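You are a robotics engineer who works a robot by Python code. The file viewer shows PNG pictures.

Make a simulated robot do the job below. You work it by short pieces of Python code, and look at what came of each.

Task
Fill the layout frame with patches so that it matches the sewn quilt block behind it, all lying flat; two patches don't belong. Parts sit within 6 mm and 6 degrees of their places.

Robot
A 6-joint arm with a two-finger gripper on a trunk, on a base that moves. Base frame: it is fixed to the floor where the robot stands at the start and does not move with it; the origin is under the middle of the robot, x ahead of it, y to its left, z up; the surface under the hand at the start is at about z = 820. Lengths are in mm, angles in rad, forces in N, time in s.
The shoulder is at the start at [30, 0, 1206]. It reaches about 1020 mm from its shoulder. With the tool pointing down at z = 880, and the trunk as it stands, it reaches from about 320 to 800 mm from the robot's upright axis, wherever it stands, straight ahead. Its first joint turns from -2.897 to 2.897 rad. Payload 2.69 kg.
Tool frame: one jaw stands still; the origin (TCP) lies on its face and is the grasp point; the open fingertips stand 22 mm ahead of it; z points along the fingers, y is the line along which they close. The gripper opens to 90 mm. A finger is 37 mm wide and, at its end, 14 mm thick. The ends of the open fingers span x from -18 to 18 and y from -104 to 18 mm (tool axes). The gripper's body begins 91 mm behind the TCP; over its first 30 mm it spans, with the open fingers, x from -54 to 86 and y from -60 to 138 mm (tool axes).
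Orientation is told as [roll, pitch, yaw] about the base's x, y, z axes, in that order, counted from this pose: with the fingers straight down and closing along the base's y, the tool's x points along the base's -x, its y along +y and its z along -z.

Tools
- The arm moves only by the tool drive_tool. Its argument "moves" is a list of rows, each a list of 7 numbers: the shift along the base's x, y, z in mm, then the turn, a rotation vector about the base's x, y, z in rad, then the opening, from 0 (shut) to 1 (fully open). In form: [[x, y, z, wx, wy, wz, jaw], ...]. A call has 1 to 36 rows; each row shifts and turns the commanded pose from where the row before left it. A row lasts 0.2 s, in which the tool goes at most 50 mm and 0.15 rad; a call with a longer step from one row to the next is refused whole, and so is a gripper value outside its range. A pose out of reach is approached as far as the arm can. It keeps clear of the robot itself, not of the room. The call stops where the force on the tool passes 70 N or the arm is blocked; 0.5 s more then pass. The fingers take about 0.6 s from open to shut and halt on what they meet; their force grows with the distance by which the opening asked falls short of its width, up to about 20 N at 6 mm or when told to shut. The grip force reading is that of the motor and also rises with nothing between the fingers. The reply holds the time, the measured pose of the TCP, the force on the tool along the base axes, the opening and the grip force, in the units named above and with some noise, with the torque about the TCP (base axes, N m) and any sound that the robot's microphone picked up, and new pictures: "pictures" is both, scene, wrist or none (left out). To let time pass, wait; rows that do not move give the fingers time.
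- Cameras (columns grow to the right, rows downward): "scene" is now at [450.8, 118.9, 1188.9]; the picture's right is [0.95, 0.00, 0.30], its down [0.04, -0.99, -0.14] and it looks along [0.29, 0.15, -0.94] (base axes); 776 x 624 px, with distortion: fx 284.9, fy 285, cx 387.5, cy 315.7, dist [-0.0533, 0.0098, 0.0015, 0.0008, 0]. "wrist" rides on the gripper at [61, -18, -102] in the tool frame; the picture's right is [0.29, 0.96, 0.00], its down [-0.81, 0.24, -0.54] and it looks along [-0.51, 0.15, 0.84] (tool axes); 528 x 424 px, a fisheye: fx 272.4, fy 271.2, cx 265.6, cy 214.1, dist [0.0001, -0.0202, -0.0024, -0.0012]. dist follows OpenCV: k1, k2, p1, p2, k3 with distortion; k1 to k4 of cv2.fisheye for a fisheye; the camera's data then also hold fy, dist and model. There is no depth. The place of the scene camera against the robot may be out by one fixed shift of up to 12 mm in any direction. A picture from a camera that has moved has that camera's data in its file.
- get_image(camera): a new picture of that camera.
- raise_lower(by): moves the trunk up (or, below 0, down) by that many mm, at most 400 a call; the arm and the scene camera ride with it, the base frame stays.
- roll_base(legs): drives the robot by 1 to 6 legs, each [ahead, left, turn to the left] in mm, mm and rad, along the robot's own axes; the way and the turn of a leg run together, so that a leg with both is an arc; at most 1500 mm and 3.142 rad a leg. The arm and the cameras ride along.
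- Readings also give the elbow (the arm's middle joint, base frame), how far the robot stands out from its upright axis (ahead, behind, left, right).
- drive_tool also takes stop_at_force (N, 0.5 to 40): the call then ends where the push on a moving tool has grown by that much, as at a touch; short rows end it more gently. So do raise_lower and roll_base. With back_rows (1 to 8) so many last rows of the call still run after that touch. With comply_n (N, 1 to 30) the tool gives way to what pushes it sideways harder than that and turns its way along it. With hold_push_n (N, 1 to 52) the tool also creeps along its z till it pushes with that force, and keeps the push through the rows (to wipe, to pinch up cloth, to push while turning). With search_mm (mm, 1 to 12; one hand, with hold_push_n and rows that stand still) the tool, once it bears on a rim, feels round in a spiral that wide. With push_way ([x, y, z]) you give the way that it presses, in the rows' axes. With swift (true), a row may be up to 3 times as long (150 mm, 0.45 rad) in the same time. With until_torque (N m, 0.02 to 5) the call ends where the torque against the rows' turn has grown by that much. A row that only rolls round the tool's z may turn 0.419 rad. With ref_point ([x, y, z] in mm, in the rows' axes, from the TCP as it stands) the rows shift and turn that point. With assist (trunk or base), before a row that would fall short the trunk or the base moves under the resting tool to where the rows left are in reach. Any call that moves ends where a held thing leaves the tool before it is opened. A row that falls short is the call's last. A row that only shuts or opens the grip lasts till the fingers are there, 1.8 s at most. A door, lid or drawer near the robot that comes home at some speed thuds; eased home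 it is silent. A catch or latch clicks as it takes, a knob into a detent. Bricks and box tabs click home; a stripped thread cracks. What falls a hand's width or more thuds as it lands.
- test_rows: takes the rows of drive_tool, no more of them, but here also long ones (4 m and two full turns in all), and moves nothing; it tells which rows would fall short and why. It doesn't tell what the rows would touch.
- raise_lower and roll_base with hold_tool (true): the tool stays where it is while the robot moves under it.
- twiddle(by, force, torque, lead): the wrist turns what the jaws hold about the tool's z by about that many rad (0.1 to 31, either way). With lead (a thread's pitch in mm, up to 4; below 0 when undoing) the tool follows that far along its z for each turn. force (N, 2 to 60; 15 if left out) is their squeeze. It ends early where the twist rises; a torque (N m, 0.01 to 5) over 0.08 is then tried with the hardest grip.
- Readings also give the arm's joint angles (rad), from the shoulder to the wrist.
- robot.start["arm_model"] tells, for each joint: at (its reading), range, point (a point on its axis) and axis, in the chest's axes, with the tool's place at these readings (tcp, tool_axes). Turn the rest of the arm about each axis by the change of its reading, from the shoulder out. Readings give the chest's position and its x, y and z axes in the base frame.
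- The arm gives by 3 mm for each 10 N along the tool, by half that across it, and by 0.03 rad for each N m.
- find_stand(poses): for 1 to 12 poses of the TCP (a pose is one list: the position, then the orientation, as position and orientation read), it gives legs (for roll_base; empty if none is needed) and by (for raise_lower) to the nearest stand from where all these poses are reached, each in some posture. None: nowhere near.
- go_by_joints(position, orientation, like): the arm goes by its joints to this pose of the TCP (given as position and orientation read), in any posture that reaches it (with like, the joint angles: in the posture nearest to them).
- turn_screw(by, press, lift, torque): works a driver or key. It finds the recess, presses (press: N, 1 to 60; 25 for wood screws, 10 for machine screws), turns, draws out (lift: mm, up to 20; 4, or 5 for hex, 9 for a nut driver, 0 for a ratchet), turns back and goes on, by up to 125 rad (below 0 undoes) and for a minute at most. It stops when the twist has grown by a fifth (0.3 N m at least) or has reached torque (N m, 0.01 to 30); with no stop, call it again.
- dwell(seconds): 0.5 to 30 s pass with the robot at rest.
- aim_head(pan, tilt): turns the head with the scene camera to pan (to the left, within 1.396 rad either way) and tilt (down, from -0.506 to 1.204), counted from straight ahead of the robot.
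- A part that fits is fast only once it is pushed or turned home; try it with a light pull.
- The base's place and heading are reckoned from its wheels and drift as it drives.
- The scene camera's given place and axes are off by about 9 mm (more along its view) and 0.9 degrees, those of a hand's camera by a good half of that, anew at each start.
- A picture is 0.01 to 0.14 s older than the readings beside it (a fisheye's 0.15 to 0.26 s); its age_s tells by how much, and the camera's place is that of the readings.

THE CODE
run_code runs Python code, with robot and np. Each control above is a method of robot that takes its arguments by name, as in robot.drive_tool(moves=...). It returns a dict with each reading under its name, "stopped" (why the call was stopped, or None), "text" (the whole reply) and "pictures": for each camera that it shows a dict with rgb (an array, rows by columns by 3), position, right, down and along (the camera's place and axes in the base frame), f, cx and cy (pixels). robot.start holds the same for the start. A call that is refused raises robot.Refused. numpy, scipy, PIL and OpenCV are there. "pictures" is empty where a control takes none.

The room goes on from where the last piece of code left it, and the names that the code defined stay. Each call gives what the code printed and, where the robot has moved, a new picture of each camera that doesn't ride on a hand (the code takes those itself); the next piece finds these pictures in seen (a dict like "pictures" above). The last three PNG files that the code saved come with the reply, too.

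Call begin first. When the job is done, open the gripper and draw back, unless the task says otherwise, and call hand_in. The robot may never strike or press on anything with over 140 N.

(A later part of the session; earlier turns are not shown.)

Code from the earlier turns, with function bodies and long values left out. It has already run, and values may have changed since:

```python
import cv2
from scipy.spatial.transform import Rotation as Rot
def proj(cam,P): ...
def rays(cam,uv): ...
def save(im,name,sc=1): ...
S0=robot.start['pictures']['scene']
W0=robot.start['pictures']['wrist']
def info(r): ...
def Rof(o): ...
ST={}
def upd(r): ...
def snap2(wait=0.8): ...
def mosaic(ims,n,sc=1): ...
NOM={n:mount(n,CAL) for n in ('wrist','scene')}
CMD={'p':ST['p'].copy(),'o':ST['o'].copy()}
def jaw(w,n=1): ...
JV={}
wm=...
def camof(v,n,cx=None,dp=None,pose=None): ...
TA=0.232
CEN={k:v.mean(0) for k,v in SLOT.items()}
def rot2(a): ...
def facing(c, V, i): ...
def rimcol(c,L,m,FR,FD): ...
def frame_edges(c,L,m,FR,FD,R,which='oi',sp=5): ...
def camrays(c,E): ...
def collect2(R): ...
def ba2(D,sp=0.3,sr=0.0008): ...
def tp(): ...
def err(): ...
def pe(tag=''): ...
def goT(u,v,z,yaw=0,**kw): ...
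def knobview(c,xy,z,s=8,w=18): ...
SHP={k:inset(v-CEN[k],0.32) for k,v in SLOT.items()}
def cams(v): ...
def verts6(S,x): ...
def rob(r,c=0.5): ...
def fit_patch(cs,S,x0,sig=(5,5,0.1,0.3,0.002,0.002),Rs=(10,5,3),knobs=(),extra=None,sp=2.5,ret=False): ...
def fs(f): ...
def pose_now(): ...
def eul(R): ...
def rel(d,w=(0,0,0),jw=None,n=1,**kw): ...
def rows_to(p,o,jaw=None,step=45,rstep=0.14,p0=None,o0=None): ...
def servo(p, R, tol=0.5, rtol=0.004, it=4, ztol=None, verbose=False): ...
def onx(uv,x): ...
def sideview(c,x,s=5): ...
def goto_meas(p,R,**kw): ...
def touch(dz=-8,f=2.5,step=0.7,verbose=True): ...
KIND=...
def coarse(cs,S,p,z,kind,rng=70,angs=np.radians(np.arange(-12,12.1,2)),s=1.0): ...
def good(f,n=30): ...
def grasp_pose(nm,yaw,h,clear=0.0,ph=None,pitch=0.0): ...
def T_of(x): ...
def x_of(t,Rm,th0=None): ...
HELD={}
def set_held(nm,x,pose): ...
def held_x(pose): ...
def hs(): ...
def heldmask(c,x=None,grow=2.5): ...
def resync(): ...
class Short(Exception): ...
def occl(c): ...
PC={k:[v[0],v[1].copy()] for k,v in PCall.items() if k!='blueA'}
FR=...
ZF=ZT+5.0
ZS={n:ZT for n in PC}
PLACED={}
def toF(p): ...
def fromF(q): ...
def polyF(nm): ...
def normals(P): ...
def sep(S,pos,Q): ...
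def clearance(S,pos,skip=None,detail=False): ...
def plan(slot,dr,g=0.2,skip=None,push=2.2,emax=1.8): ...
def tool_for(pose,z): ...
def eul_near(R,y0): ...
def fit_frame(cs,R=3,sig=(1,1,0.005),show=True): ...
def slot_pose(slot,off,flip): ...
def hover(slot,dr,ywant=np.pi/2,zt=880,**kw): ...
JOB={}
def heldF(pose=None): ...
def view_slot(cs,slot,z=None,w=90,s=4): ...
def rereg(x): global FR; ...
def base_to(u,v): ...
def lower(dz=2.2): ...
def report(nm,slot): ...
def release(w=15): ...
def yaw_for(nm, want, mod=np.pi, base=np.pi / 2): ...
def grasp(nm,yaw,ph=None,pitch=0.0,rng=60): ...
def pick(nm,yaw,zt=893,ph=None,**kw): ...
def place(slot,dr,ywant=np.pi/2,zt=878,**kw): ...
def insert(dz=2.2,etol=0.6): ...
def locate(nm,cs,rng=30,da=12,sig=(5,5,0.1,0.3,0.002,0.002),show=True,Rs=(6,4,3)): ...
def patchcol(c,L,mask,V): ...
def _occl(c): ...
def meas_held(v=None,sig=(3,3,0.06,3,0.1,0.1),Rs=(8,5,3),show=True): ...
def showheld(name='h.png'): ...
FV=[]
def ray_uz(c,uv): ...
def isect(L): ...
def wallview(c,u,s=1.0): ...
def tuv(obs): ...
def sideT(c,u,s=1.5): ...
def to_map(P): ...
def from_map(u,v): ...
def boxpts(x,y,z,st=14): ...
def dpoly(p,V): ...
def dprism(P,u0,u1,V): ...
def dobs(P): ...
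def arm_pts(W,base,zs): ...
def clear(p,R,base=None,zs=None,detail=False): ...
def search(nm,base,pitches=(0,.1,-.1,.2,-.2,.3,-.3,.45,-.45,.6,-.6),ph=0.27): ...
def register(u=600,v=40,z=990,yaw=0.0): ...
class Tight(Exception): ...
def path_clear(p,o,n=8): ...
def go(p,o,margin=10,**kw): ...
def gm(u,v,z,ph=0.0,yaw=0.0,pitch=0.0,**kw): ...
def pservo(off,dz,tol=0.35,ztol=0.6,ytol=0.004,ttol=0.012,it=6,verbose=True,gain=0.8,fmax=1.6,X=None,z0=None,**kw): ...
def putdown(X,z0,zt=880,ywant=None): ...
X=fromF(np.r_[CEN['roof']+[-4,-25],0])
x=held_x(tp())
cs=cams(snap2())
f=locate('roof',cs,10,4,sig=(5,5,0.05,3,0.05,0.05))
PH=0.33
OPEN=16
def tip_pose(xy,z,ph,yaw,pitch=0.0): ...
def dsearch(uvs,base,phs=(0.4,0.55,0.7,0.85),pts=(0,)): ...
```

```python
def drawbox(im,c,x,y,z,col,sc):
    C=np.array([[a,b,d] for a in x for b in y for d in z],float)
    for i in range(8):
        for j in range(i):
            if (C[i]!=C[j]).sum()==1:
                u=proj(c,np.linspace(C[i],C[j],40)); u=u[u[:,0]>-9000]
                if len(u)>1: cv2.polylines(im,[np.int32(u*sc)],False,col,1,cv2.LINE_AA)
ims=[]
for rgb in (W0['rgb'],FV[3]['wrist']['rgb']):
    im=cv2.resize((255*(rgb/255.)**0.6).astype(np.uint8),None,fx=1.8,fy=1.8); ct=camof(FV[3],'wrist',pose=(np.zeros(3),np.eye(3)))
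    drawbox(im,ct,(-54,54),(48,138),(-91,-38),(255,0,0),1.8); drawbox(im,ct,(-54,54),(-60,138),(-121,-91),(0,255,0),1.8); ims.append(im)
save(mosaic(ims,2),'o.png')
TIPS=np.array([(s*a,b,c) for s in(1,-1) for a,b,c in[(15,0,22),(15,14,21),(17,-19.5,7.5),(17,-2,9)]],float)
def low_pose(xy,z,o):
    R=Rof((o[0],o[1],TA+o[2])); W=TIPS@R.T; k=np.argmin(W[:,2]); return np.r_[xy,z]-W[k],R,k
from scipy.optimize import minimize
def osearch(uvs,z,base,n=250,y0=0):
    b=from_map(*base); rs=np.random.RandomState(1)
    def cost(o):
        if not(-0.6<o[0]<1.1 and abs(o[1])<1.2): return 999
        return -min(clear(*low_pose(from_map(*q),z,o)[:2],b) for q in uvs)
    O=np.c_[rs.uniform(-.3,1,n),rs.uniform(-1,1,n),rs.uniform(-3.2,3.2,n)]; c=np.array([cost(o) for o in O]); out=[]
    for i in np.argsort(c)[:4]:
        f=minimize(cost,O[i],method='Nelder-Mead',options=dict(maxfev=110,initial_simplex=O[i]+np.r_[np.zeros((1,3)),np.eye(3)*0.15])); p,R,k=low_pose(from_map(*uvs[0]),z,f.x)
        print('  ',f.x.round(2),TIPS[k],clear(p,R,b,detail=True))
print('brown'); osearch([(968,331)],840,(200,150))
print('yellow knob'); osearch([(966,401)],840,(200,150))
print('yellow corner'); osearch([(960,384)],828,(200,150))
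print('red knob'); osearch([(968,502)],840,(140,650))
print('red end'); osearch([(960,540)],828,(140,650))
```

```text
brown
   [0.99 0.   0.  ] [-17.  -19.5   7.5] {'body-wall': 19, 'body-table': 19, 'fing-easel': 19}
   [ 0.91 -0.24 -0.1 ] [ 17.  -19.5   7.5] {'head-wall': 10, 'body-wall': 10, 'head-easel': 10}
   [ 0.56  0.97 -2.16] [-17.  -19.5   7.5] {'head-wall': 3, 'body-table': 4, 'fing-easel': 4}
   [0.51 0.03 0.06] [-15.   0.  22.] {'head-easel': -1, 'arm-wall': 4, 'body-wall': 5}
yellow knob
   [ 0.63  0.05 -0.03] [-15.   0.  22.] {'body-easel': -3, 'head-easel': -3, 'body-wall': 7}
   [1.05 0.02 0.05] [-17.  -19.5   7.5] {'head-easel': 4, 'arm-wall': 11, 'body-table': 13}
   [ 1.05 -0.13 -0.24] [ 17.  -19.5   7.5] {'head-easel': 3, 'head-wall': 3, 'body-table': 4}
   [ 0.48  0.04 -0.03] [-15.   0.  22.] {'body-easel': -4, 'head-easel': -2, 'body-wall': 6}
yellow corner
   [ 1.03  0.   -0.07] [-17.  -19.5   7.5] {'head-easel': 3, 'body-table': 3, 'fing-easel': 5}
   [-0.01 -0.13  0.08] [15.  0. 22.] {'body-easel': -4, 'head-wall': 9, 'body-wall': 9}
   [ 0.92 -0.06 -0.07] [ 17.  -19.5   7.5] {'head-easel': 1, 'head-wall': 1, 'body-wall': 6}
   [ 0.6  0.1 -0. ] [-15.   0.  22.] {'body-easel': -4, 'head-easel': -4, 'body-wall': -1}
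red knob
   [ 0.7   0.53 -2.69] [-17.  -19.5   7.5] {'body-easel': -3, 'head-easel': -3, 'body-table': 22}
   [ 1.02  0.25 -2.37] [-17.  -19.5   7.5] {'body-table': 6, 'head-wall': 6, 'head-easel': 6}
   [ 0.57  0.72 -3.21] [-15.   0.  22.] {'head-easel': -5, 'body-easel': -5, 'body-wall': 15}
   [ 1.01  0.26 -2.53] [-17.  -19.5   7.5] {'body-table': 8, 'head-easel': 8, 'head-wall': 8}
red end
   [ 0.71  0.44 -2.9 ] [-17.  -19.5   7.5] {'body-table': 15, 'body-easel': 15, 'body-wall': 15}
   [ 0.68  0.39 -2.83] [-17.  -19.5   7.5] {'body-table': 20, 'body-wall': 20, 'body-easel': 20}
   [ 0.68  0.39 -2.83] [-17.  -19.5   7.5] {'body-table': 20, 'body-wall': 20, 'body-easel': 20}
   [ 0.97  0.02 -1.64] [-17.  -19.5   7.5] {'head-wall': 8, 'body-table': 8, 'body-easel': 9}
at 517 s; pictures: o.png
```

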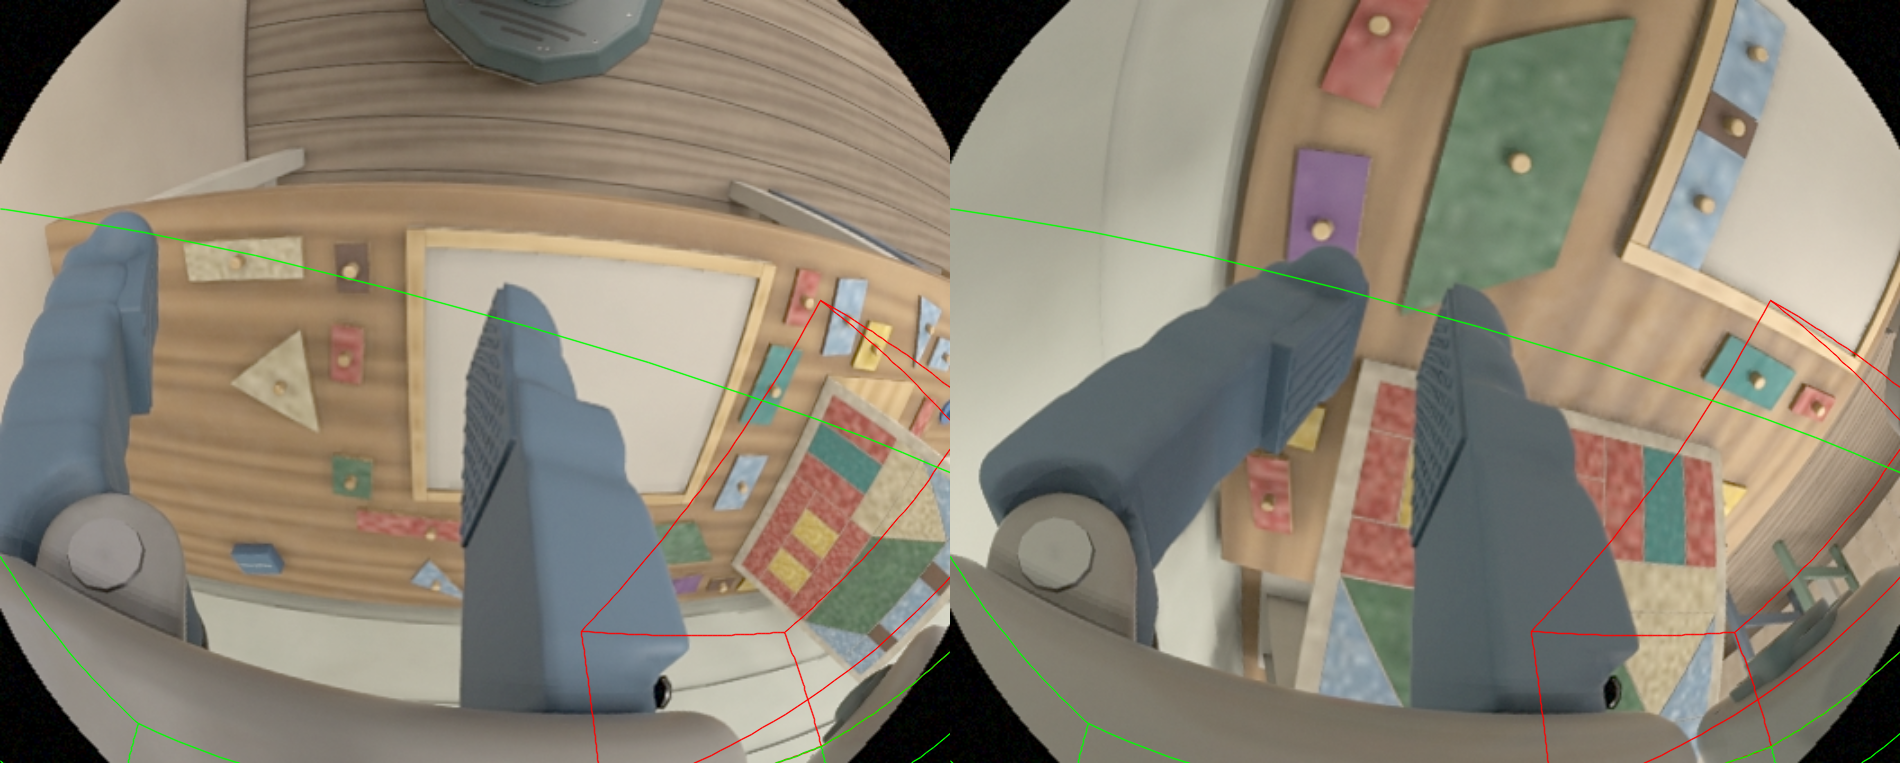

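```python
def head_frame(sc,p,o):
    R=Rof(o); return R.T@(sc['position']-p),R.T@np.stack([sc['right'],sc['down'],sc['along']],1)
H0=head_frame(S0,np.array(robot.start['position']),robot.start['orientation'])
H1=(np.array([-35.5,74.16,-51.86]),np.array([[-0.95507685,-0.00172092,-0.29638207],[0.10308952,-0.93940456,-0.32691497],[-0.2778981,-0.34274252,0.89731877]]).T)
H2=NOM['scene']
def tri_head(pts):
    A=np.zeros((3,3));b=np.zeros(3);L=[]
    for (t,Rh),uv in pts:
        o=Rh.T@(ct['position']-t); d=Rh.T@rays(ct,np.array(uv,float))[0]; M=np.eye(3)-np.outer(d,d); A+=M;b+=M@o;L.append((o,M))
    P=np.linalg.solve(A,b); print('head frame',P.round(),'tool now',(H2[0]+H2[1]@P).round(),'tool at start',(H0[0]+H0[1]@P).round(),[np.linalg.norm(M@(P-o)).round(1) for o,M in L])
tri_head([(H0,(496,368)),(H1,(443,372)),(H2,(484,333))])
tri_head([(H0,(515,349)),(H1,(481,349)),(H2,(519,315))])
tri_head([(H0,(458,404)),(H1,(410,405)),(H2,(434,383))])
br=lambda a:(255*(a/255.)**0.55).astype(np.uint8)
save(mosaic([br(W0['rgb'][290:424,380:528]),br(JV[12]['wrist']['rgb'][290:424,380:528])],2),'z.png',5)
```

```text
head frame [-14.  -0. -28.] tool now [ 14.  83. -72.] tool at start [-12. 127. -81.] [np.float64(1.1), np.float64(0.8), np.float64(1.3)]
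head frame [-31.   4. -34.] tool now [ 31.  82. -80.] tool at start [  7. 123. -81.] [np.float64(1.2), np.float64(3.8), np.float64(2.7)]
head frame [  8.  12. -29.] tool now [ -8.  72. -78.] tool at start [-33. 115. -87.] [np.float64(1.4), np.float64(4.7), np.float64(3.3)]
at 517 s; pictures: z.png
```

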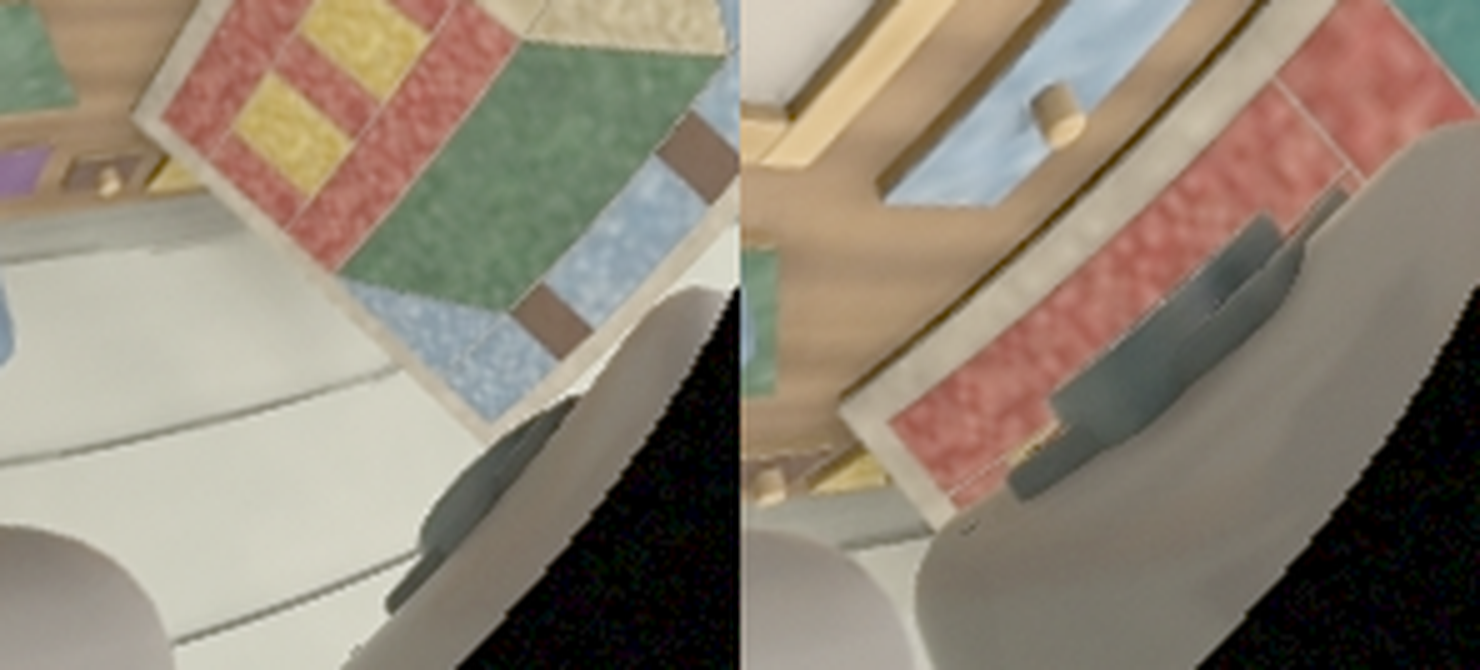

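```python
HP={'fing':np.r_[boxpts((-19,19),(-35,18),(-30,-5),9),boxpts((-22,22),(-62,26),(-91,-30),9)],'body':np.r_[boxpts((-35,35),(-62,45),(-180,-88),10),boxpts((35,86),(-45,10),(-140,-88),9)],'head':boxpts((-38,38),(50,140),(-190,-74),9)}
def gsearch(nm,base,phs=(0.33,),pts=(0,-.05,-.1,.1,.2,.3),yr=np.arange(-3.3,3.3,0.05)):
    b=from_map(*base)
    for ph in phs:
        for pt in pts:
            c,y=max((clear(*grasp_pose(nm,TA+y,0,0,ph,pt),b),y) for y in yr); print('  ',nm,'roll',ph,'pitch',pt,'yaw %.2f'%y,clear(*grasp_pose(nm,TA+y,0,0,ph,pt),b,detail=True))
yr=np.arange(-.4,.41,.025)
gsearch('brownF',(200,150),pts=(0,-.04,-.08,-.12),yr=yr); gsearch('yelF',(200,150),phs=(0.33,0.45),pts=(0,-.04,-.08),yr=yr)
print('yellow drag'); dsearch([(966,401)],(200,150),(0.55,0.62),(0,-0.05))
print('red knob'); osearch([(968,502)],840,(140,650),150)
print('red end'); osearch([(962,535)],828,(140,650),150)
```

```text
brownF roll 0.33 pitch 0 yaw -0.10 {'head-wall': 9, 'arm-wall': 10, 'head-easel': 21}
   brownF roll 0.33 pitch -0.04 yaw -0.07 {'head-easel': 15, 'head-wall': 17, 'arm-wall': 18}
   brownF roll 0.33 pitch -0.08 yaw -0.15 {'head-easel': 14, 'head-wall': 15, 'fing-easel': 30}
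   brownF roll 0.33 pitch -0.12 yaw -0.22 {'head-wall': 12, 'head-easel': 13, 'body-easel': 27}
   yelF roll 0.33 pitch 0 yaw 0.05 {'arm-wall': 0, 'body-easel': 1, 'head-easel': 9}
   yelF roll 0.33 pitch -0.04 yaw 0.05 {'head-easel': 0, 'body-easel': 0, 'arm-wall': 10}
   yelF roll 0.33 pitch -0.08 yaw -0.05 {'body-easel': -3, 'head-easel': -2, 'fing-easel': 19}
   yelF roll 0.45 pitch 0 yaw -0.02 {'body-easel': 5, 'arm-wall': 7, 'head-easel': 13}
   yelF roll 0.45 pitch -0.04 yaw 0.00 {'head-easel': 4, 'body-easel': 5, 'arm-wall': 14}
   yelF roll 0.45 pitch -0.08 yaw -0.05 {'head-easel': -2, 'body-easel': -1, 'fing-easel': 19}
yellow drag
  roll 0.55 pitch 0 yaw -0.1 [{'head-easel': 12, 'head-wall': 15, 'body-easel': 17}]
  roll 0.55 pitch -0.05 yaw -0.1 [{'head-easel': 7, 'body-easel': 12, 'fing-easel': 22}]
  roll 0.62 pitch 0 yaw -0.1 [{'head-easel': 12, 'head-wall': 16, 'arm-wall': 20}]
  roll 0.62 pitch -0.05 yaw -0.1 [{'head-easel': 6, 'body-easel': 17, 'fing-easel': 22}]
red knob
   [-0.45 -0.34  0.04] [15. 14. 21.] {'head-table': 21, 'body-easel': 21, 'head-wall': 21}
   [-0.3   1.    1.77] [-15.  14.  21.] {'head-table': 8, 'fing-wall': 8, 'head-easel': 8}
   [ 0.63 -0.68 -1.19] [ 17.  -19.5   7.5] {'head-wall': 3, 'body-table': 3, 'body-easel': 3}
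   [0.91 0.49 3.44] [-17.  -19.5   7.5] {'body-table': 13, 'head-easel': 13, 'body-wall': 13}
red end
   [-0.28 -0.44 -0.06] [15. 14. 21.] {'body-easel': 28, 'head-table': 28, 'head-wall': 28}
   [-0.22  0.86  1.94] [-15.  14.  21.] {'head-table': 12, 'fing-wall': 13, 'head-easel': 14}
   [0.6  0.43 3.49] [-15.   0.  22.] {'head-easel': 29, 'body-table': 29, 'body-wall': 32}
   [-0.45  0.01  1.05] [-15.  14.  21.] {'head-table': 18, 'body-easel': 18, 'fing-wall': 19}
at 517 s; pictures: none, as the robot has not moved
```

```python
gm(600,-30,990,0,0.5)
base_to(200,150); cs=register(600,60,990,0.2)
ob=(PH,-0.03,TA-0.08)
gm(900,120,900,PH,-0.08,-0.03)
p,R=grasp_pose('brownF',ob[2],32,2,PH,ob[1]); pv=np.r_[from_map(962,190),p[2]]
r=go(pv,ob,stop_at_force=5); info(r)
print(path_clear(p,ob)); r=go(p,ob,stop_at_force=4,step=10); info(r)
v=snap2(); cs=cams(v); f=locate('brownF',cs,20); save(v['wrist']['rgb'],'w.png',2)
```

```text
stopped None; time 521.2; position [558.4, 250.5, 990.0]; orientation [0.0, -0.001, 0.732]; ft_force [-1.0, -0.2, 0.4]; grip_width 19.2; grasp_force 0.1; 
base [197.5 154.6] 0.001
frame shift [-1.39 -0.22] deg -0.044 med 0.09 [114  67  91 133]
stopped None; time 529.5; position [894.3, 405.7, 881.0]; orientation [0.327, -0.028, 0.155]; ft_force [-0.5, -0.1, -0.6]; grip_width 19.2; grasp_force 0.0; 
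(np.float64(15.199396490900313), {'head-wall': 15, 'arm-wall': 16, 'head-easel': 18})
stopped None; time 535.9; position [864.7, 551.6, 880.2]; orientation [0.327, -0.028, 0.156]; ft_force [0.0, 0.0, -0.4]; grip_width 19.2; grasp_force 0.1; 
brownF OK uv [968.75 333.21] ang 94.86 z 827.59 tilt [-0.  0.] sd [0.11 0.1  0.39 0.19 0.11 0.11] med 0.16 inl 1.00 cnt [ 1 15 21 19] moved 0.37
at 537 s; pictures: scene, w.png
```

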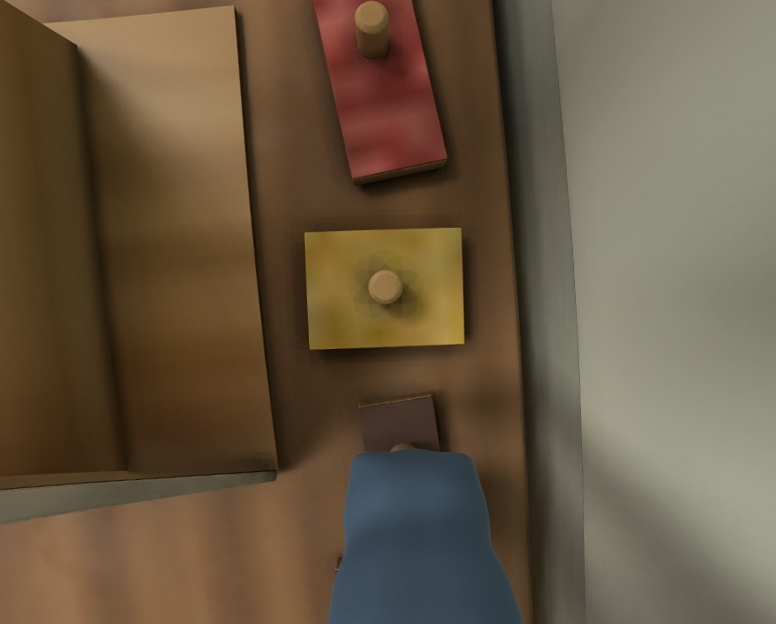

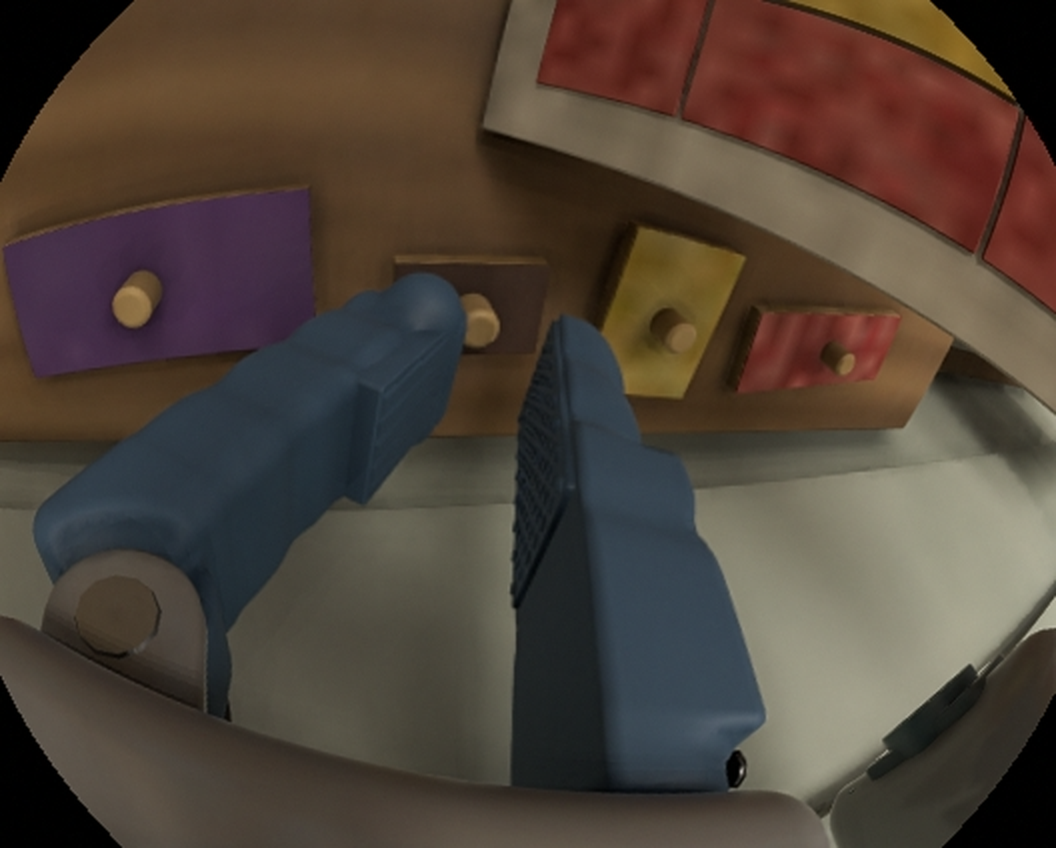

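```python
KIND['purple']=np.array([25,20,-20.])
for k in ('yelF','redF2'): locate(k,cs,0,Rs=(10,6,3))
locate('purple',cs,0,Rs=(10,6,3)); PURPLE0=toF(PC['purple'][1])
jaw(OPEN,1)
f,cs=grasp('brownF',ob[2],PH,ob[1],rng=15)
rel((0,0,20)); r=go(np.r_[from_map(960,190),CMD['p'][2]],CMD['o'],stop_at_force=4,step=10); info(r)
f,cs=meas_held(Rs=(6,4,3)); showheld()
```

```text
yelF OK uv [966.18 403.52] ang -2.17 z 827.54 tilt [ 0.01 -0.01] sd [0.06 0.05 0.13 0.11 0.11 0.11] med 0.11 inl 1.00 cnt [36 37 27 48] moved 0.24
redF2 OK uv [968.2  502.37] ang 98.29 z 827.44 tilt [-0.01 -0.01] sd [0.08 0.15 0.13 0.16 0.11 0.11] med 0.09 inl 1.00 cnt [30 60  0 69] moved 1.38
purple OK uv [964.3  233.84] ang 96.45 z 827.48 tilt [-0.01  0.  ] sd [0.11 0.11 0.14 0.21 0.11 0.11] med 0.05 inl 1.00 cnt [12 32 14 39] moved 1.09
brownF OK uv [968.75 333.17] ang 95.03 z 827.44 tilt [-0.01  0.01] sd [0.11 0.1  0.37 0.18 0.11 0.11] med 0.18 inl 1.00 cnt [ 2 15 21 22] moved 0.03
Traceback (most recent call last):
  File "code62", line 6, in <module>
    f,cs=grasp('brownF',ob[2],PH,ob[1],rng=15)
         ~~~~~^^^^^^^^^^^^^^^^^^^^^^^^^^^^^^^^
  File "code44", line 12, in grasp
    cs=cams(snap2(0.5)); f=locate(nm,cs,10,4,show=False); assert f,'not found low'
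                                                                 ^
AssertionError: not found low
at 541 s; pictures: scene
```

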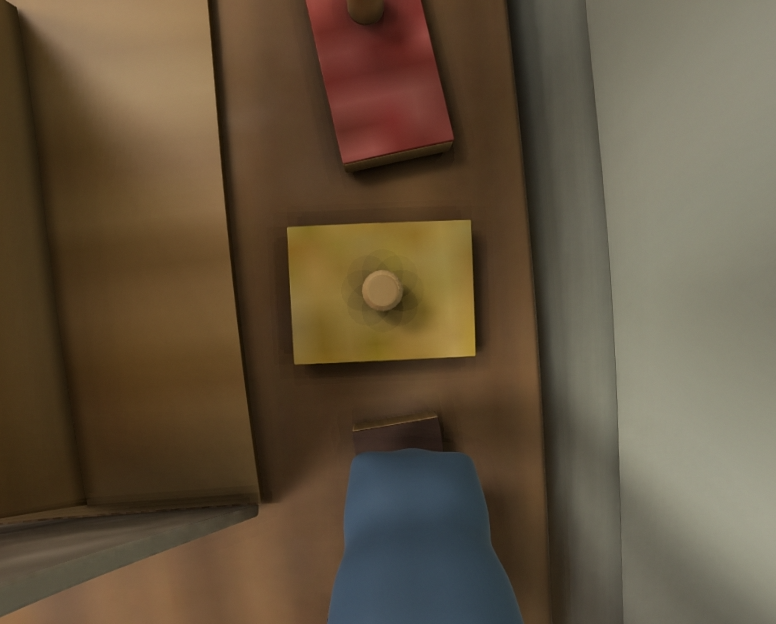

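```python
def grasp2(nm,yaw,ph=None,pitch=0.0):
    gp=lambda h,c:grasp_pose(nm,yaw,h,c,ph,pitch)
    p,R=gp(15,2.2); goto_meas(p,R); servo(p,R,0.9,0.01,it=3)
    cs=cams(snap2(0.5)); t,p0=PC[nm]; f=fit_patch(cs,SHP[t],np.r_[p0,ZS[nm],0,0],sig=(1,1,.02,.3,.002,.002),Rs=(4,3))
    assert f is not None and f['cnt'].sum()>=12 and f['inl']>0.55 and np.linalg.norm(f['x'][:2]-p0[:2])<1.5,'not confirmed '+fs(f)
    p,R=gp(3,1.8); r=goto_meas(p,R,n=3,stop_at_force=4); assert not r['stopped'],'hit'; servo(p,R,0.9,0.01,it=2,ztol=1.5)
    p,st=touch(-6,verbose=False); q,Q=tp(); tipz=(q+22*Q[:,2])[2]-ZS[nm]
    r=jaw(0,1); w=r['grip_width']; print('tip height %.2f width %.1f force %.1f'%(tipz,w,r['grasp_force']))
    if not 8.5<w<13.5:
        rel((0,0,30)); jaw(OPEN,1); raise RuntimeError('no grip')
    x=np.r_[PC[nm][1],ZS[nm],0,0]; pose=tp(); set_held(nm,x,pose)
    n=HELD['R'][:,2]; a=np.arctan2(n[1],-n[2]); HELD['R']=Rot.from_rotvec([0.36-a,0,0]).as_matrix()@HELD['R']; HELD['t']=np.r_[HELD['t'][0],-9.0,19.2]
    for sl,k in list(PLACED.items()):
        if k==nm: PLACED.pop(sl)
    r=rel((0,0,14),n=3); assert not r['stopped']
    return meas_held(sig=(3,3,0.06,3,0.1,0.1),Rs=(10,6,4,3))
def grasp(nm,yaw,ph=None,pitch=0.0,rng=60):
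    cs=cams(snap2()); f=locate(nm,cs,rng); assert f,'not found'
    p,R=grasp_pose(nm,yaw,30,2.0,ph,pitch); q,Q=tp()
    if np.linalg.norm((p-q)[:2])>5:
        goto_meas(p,R); cs=cams(snap2()); f=locate(nm,cs,15); assert f,'not found'
    return grasp2(nm,yaw,ph,pitch)
f,cs=grasp2('brownF',ob[2],PH,ob[1])
rel((0,0,20)); r=go(np.r_[from_map(960,190),CMD['p'][2]],CMD['o'],stop_at_force=4,step=10); info(r)
gm(760,60,900,0.35,0.6); f,cs=meas_held(Rs=(6,4,3)); showheld()
```

```text
tip height 1.57 width 10.6 force 20.0
held OK uv [967.44 335.91] ang 95.33 z 841.01 tilt [-1.98 -0.41] sd [0.21 0.19 0.6  0.33 0.99 0.98] med 0.06 inl 1.00 cnt [ 0  5 23 14] | in hand t [-0.72 -9.23 19.29] lean y 20.89 x -1.68 deg w 10.4
stopped None; time 556.2; position [891.1, 407.8, 883.5]; orientation [0.329, -0.029, 0.157]; ft_force [-0.4, -0.1, 0.1]; grip_width 10.4; grasp_force 20.0; 
held OK uv [757.97  59.56] ang 133.65 z 879.20 tilt [-1.75  0.55] sd [0.32 0.16 0.54 0.38 0.96 0.95] med 0.05 inl 1.00 cnt [ 0  6 23 12] | in hand t [-0.68 -9.22 19.32] lean y 20.91 x -1.73 deg w 10.4
at 559 s; pictures: scene, h.png
```

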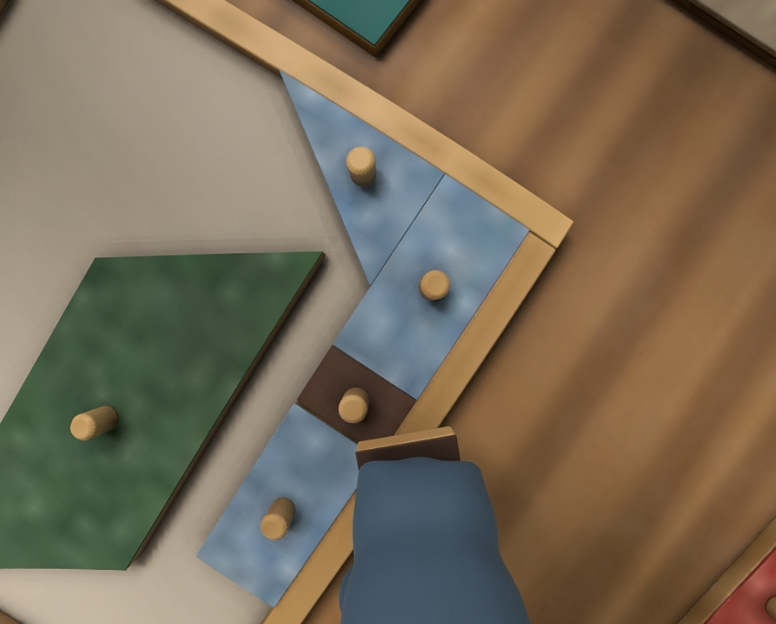

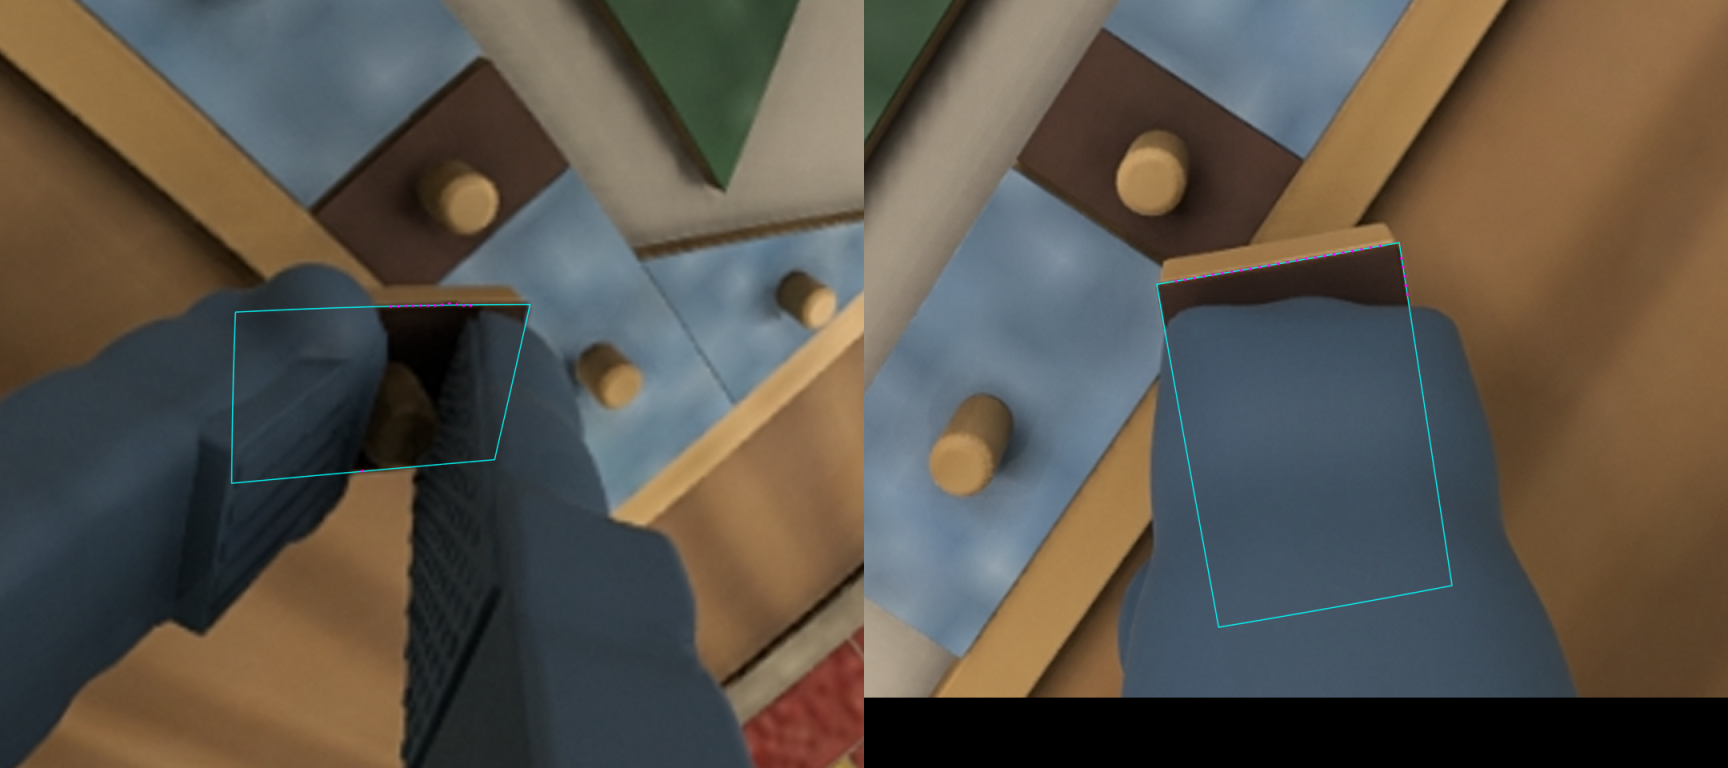

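```python
for sl,nm in PLACED.items(): locate(nm,cs,0,show=False); report(nm,sl)
f,cs=hover('ch2',(-1,1)); JOB['t']=np.array([-1.9,0.5])
f,cs=insert()
for sl in ('sky2','ch1'): locate(PLACED[sl],cs,0,show=False); report(PLACED[sl],sl)
save(view_slot(cs,'ch2'),'o.png')
```

```text
>> sky1 off [-0.9   0.93] deg -0.08 {'L': -0.06, 'T': -0.17, 'ch1': -0.07, 'triL': -0.01}
>> ch1 off [-1.5  0.9] deg 0.08 {'T': -0.1, 'sky1': -0.03, 'sky2': 1.69}
>> sky2 off [-0.39  0.77] deg -0.02 {'T': 0.04, 'ch1': 1.72}
>> triL off [-0.72  1.6 ] deg 0.05 {'L': 0.13, 'sky1': -0.08}
plan ch2 target [-0.8  0.6] {'T': 0.22, 'sky2': 0.22} entry [ 0.8 -1. ] {'T': 1.82, 'sky2': 1.82}
held OK uv [727.13 -67.38] ang 180.67 z 848.77 tilt [ 0.1  -0.36] sd [0.22 0.22 0.52 0.31 0.78 1.05] med 0.04 inl 1.00 cnt [ 0  1 23 14] | in hand t [-0.68 -9.28 19.36] lean y 21.04 x -1.53 deg w 10.4
frame shift [-0.28  0.07] deg 0.041 med 0.04 [  0 123  37   0]
entry [ 0.76 -1.12 -0.12 10.29  0.1  -0.37]
down  [-0.05 -1.39 -0.12  2.26  0.12 -0.34]
home  True [-2.07  0.8  -0.12  2.48  0.11 -0.36] [-0.51, -0.72, -0.09]
open 14.6 [0.58, -0.09, -0.08] [-2.53  0.81 -0.12  2.12  0.14 -0.29]
brownF OK uv [727.05 -63.39] ang 180.49 z 832.46 tilt [0.54 0.4 ] sd [0.11 0.14 0.46 0.38 0.97 0.93] med 0.21 inl 0.93 cnt [ 2  7 22 25] moved 0.36
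frame shift [-0.24  0.09] deg 0.028 med 0.03 [  0 123  48   0]
>> ch2 off [-2.42  0.88] deg -0.29 {'T': -0.14, 'sky2': -1.51}
>> sky2 off [-2.1   0.36] deg 0.09 {'T': 0.38, 'ch1': 0.04, 'ch2': 0.16}
>> ch1 off [-1.69  0.88] deg 0.06 {'T': -0.08, 'sky1': -0.22, 'sky2': 0.22}
at 578 s; pictures: scene, o.png
```

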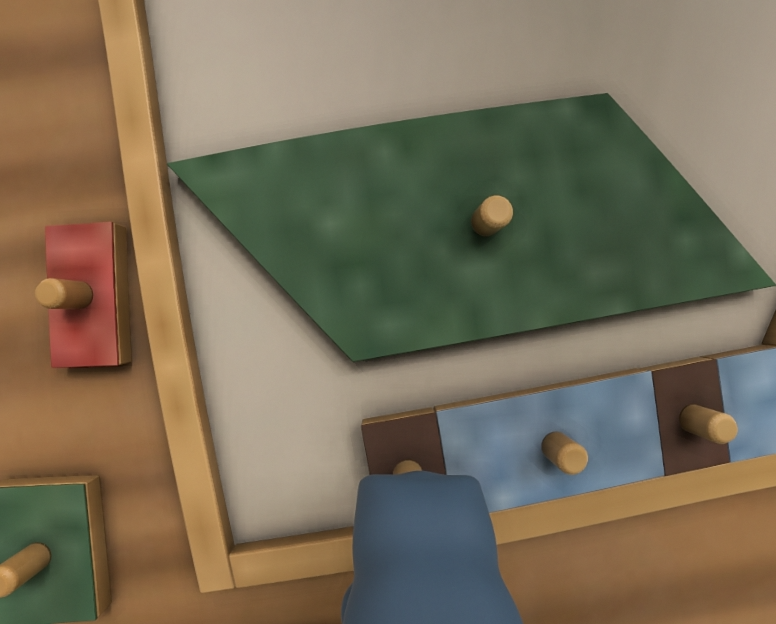

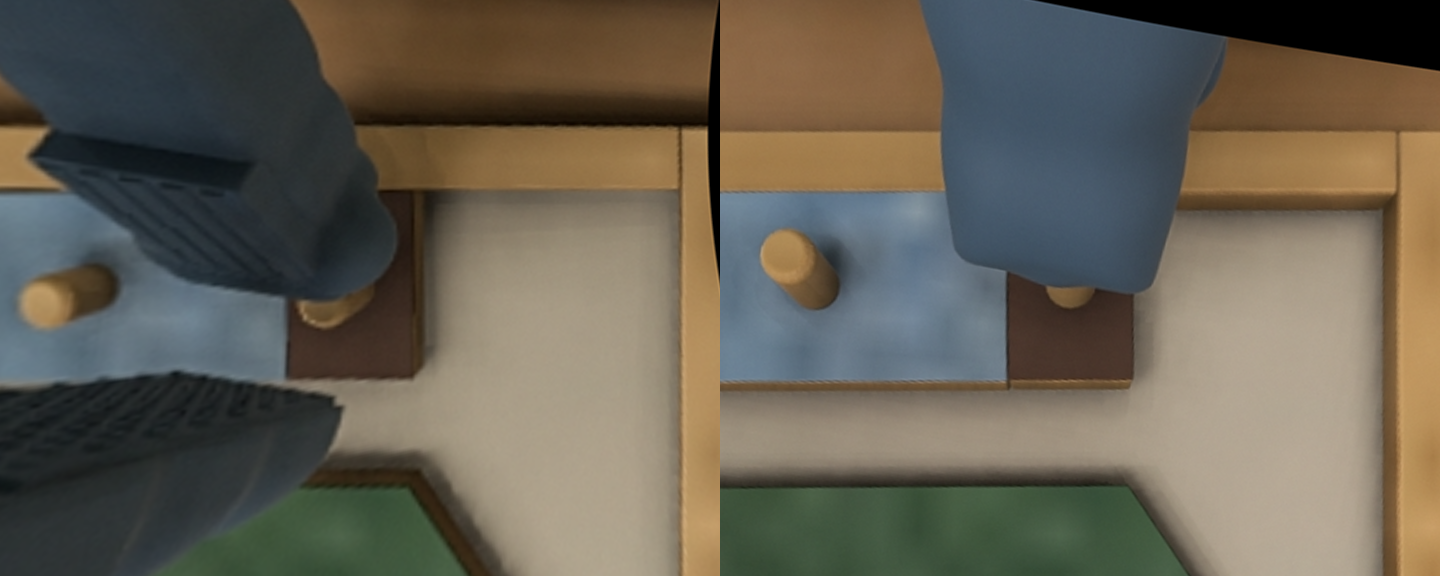

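```python
rel((0,0,30)); jaw(0,1)
gm(860,120,905,0.55,-0.08); 
od=(0.6,0,TA-0.08); yh=np.array([-np.sin(od[2]),np.cos(od[2]),0])
p,R=tip_pose(PC['yelF'][1][:2]+yh[:2]*1.5,856,0.6,-0.08)
go(np.r_[from_map(*(to_map(p)[:2]-[0,170])),p[2]],od,stop_at_force=5)
print(path_clear(p,od)); r=go(p,od,stop_at_force=4,step=10); info(r); assert not r['stopped']
cs=cams(snap2()); f=locate('yelF',cs,10)
p,R=tip_pose(PC['yelF'][1][:2]+yh[:2]*1.5,844,0.6,-0.08); goto_meas(p,R,n=2,stop_at_force=4); print(servo(p,R,1.0,0.01,2))
q,st=touch(-7,3); q,Q=tp(); print('tip',(q+22*Q[:,2])-np.r_[PC['yelF'][1][:2],0])
assert st and abs((q+22*Q[:,2])[2]-840)<1.5
dv=np.r_[from_map(0,-1)-from_map(0,0),0]
r=rel(dv*30,n=6,hold_push_n=4,push_way=[0,0,-1]); info(r); resync()
v=snap2(); cs=cams(v); PC['yelF'][1][:2]+=dv[:2]*30; f=locate('yelF',cs,35); save(v['wrist']['rgb'],'w.png',2)
```

```text
(np.float64(12.98143323530281), {'head-easel': 13, 'arm-wall': 16, 'head-wall': 17})
stopped None; time 596.8; position [845.9, 602.8, 872.8]; orientation [0.597, 0.006, 0.153]; ft_force [0.3, -0.6, -0.1]; grip_width 0.0; grasp_force 15.1; 
yelF OK uv [966.19 403.76] ang -2.18 z 827.55 tilt [-0.   -0.01] sd [0.06 0.07 0.17 0.15 0.11 0.11] med 0.10 inl 1.00 cnt [36  6 18 32] moved 0.23
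(array([-0.81089297, -0.11044546, -0.58643722]), array([0.00002201, 0.00353225, 0.00572711]))
touch True [965.81 392.35] 859.14 [0.37, 0.14, 0.5]
tip [  0.50643074   1.10225747 840.97953028]
stopped None; time 604.1; position [857.5, 575.1, 853.2]; orientation [0.601, -0.002, 0.146]; ft_force [-0.7, -0.1, -0.6]; grip_width 0.0; grasp_force 15.6; 
yelF OK uv [966.46 401.08] ang -2.08 z 827.60 tilt [-0.01  0.01] sd [0.05 0.06 0.14 0.11 0.11 0.11] med 0.17 inl 1.00 cnt [36 15 18 37] moved 27.32
at 605 s; pictures: scene, w.png
```

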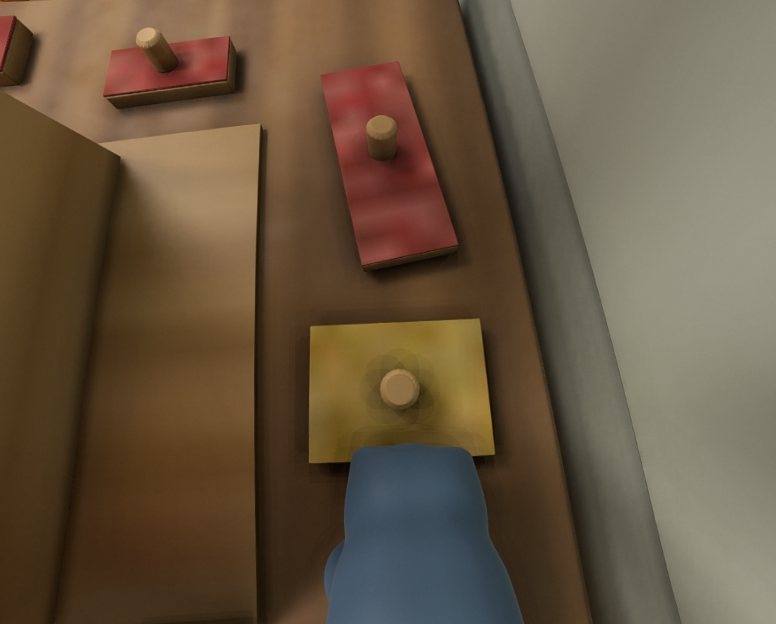

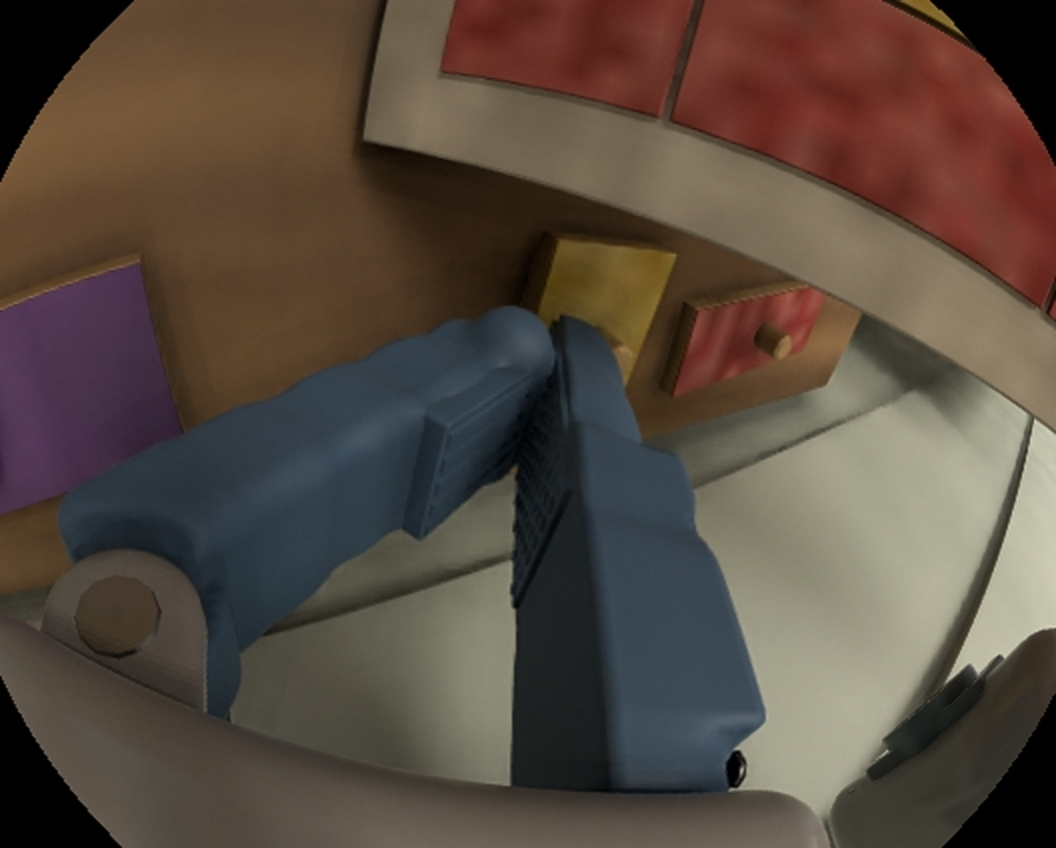

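```python
def drag(nm,o,path,force=5,off=(0,0),ztop=840.0,lead=1.5):
    R=Rof(o); d0=np.r_[path[0],0]/np.linalg.norm(path[0]); xy=PC[nm][1][:2]+np.array(off)-d0[:2]*lead
    p=np.r_[xy,ztop+4]-22*R[:,2]; r=goto_meas(p,R,n=2,stop_at_force=4); assert not r['stopped']; servo(p,R,1.0,0.01,2)
    q,st=touch(-7,3,verbose=False); q,Q=tp(); tip=q+22*Q[:,2]; print('tip',(tip-np.r_[PC[nm][1][:2],0]).round(1)); assert st and abs(tip[2]-ztop)<2
    r=rel((0,0,0),n=6,hold_push_n=force,push_way=[0,0,-1]); print('push',r['ft_force']); resync()
    for d in path:
        d=np.r_[d,0]; r=rel(d,n=int(np.linalg.norm(d)/3)+1,hold_push_n=force,push_way=[0,0,-1]); resync(); print('force',r['ft_force'],r['stopped'])
        q,Q=tp(); t2=q+22*Q[:,2]; PC[nm][1][:2]+=(t2-tip)[:2]; print('tip z %.1f'%t2[2]); tip=t2
        if abs(t2[2]-ztop)>2.5 or r['stopped']: print('slipped'); break
rel((0,0,16)); p,R=tip_pose(PC['yelF'][1][:2],852,0.6,-0.08); go(p,od,stop_at_force=4,step=10)
drag('yelF',od,[dv[:2]*12])
v=snap2(); cs=cams(v); f=locate('yelF',cs,15); save(v['wrist']['rgb'],'w.png',2)
```

```text
tip [ -0.3   2.2 841. ]
push [-1.4, 0.3, 4.5]
force [-0.1, -0.9, 0.0] None
tip z 837.9
yelF OK uv [966.44 400.42] ang -2.06 z 827.60 tilt [0.01 0.01] sd [0.05 0.06 0.14 0.13 0.11 0.11] med 0.13 inl 1.00 cnt [36  8 18 32] moved 11.11
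at 615 s; pictures: scene, w.png
```

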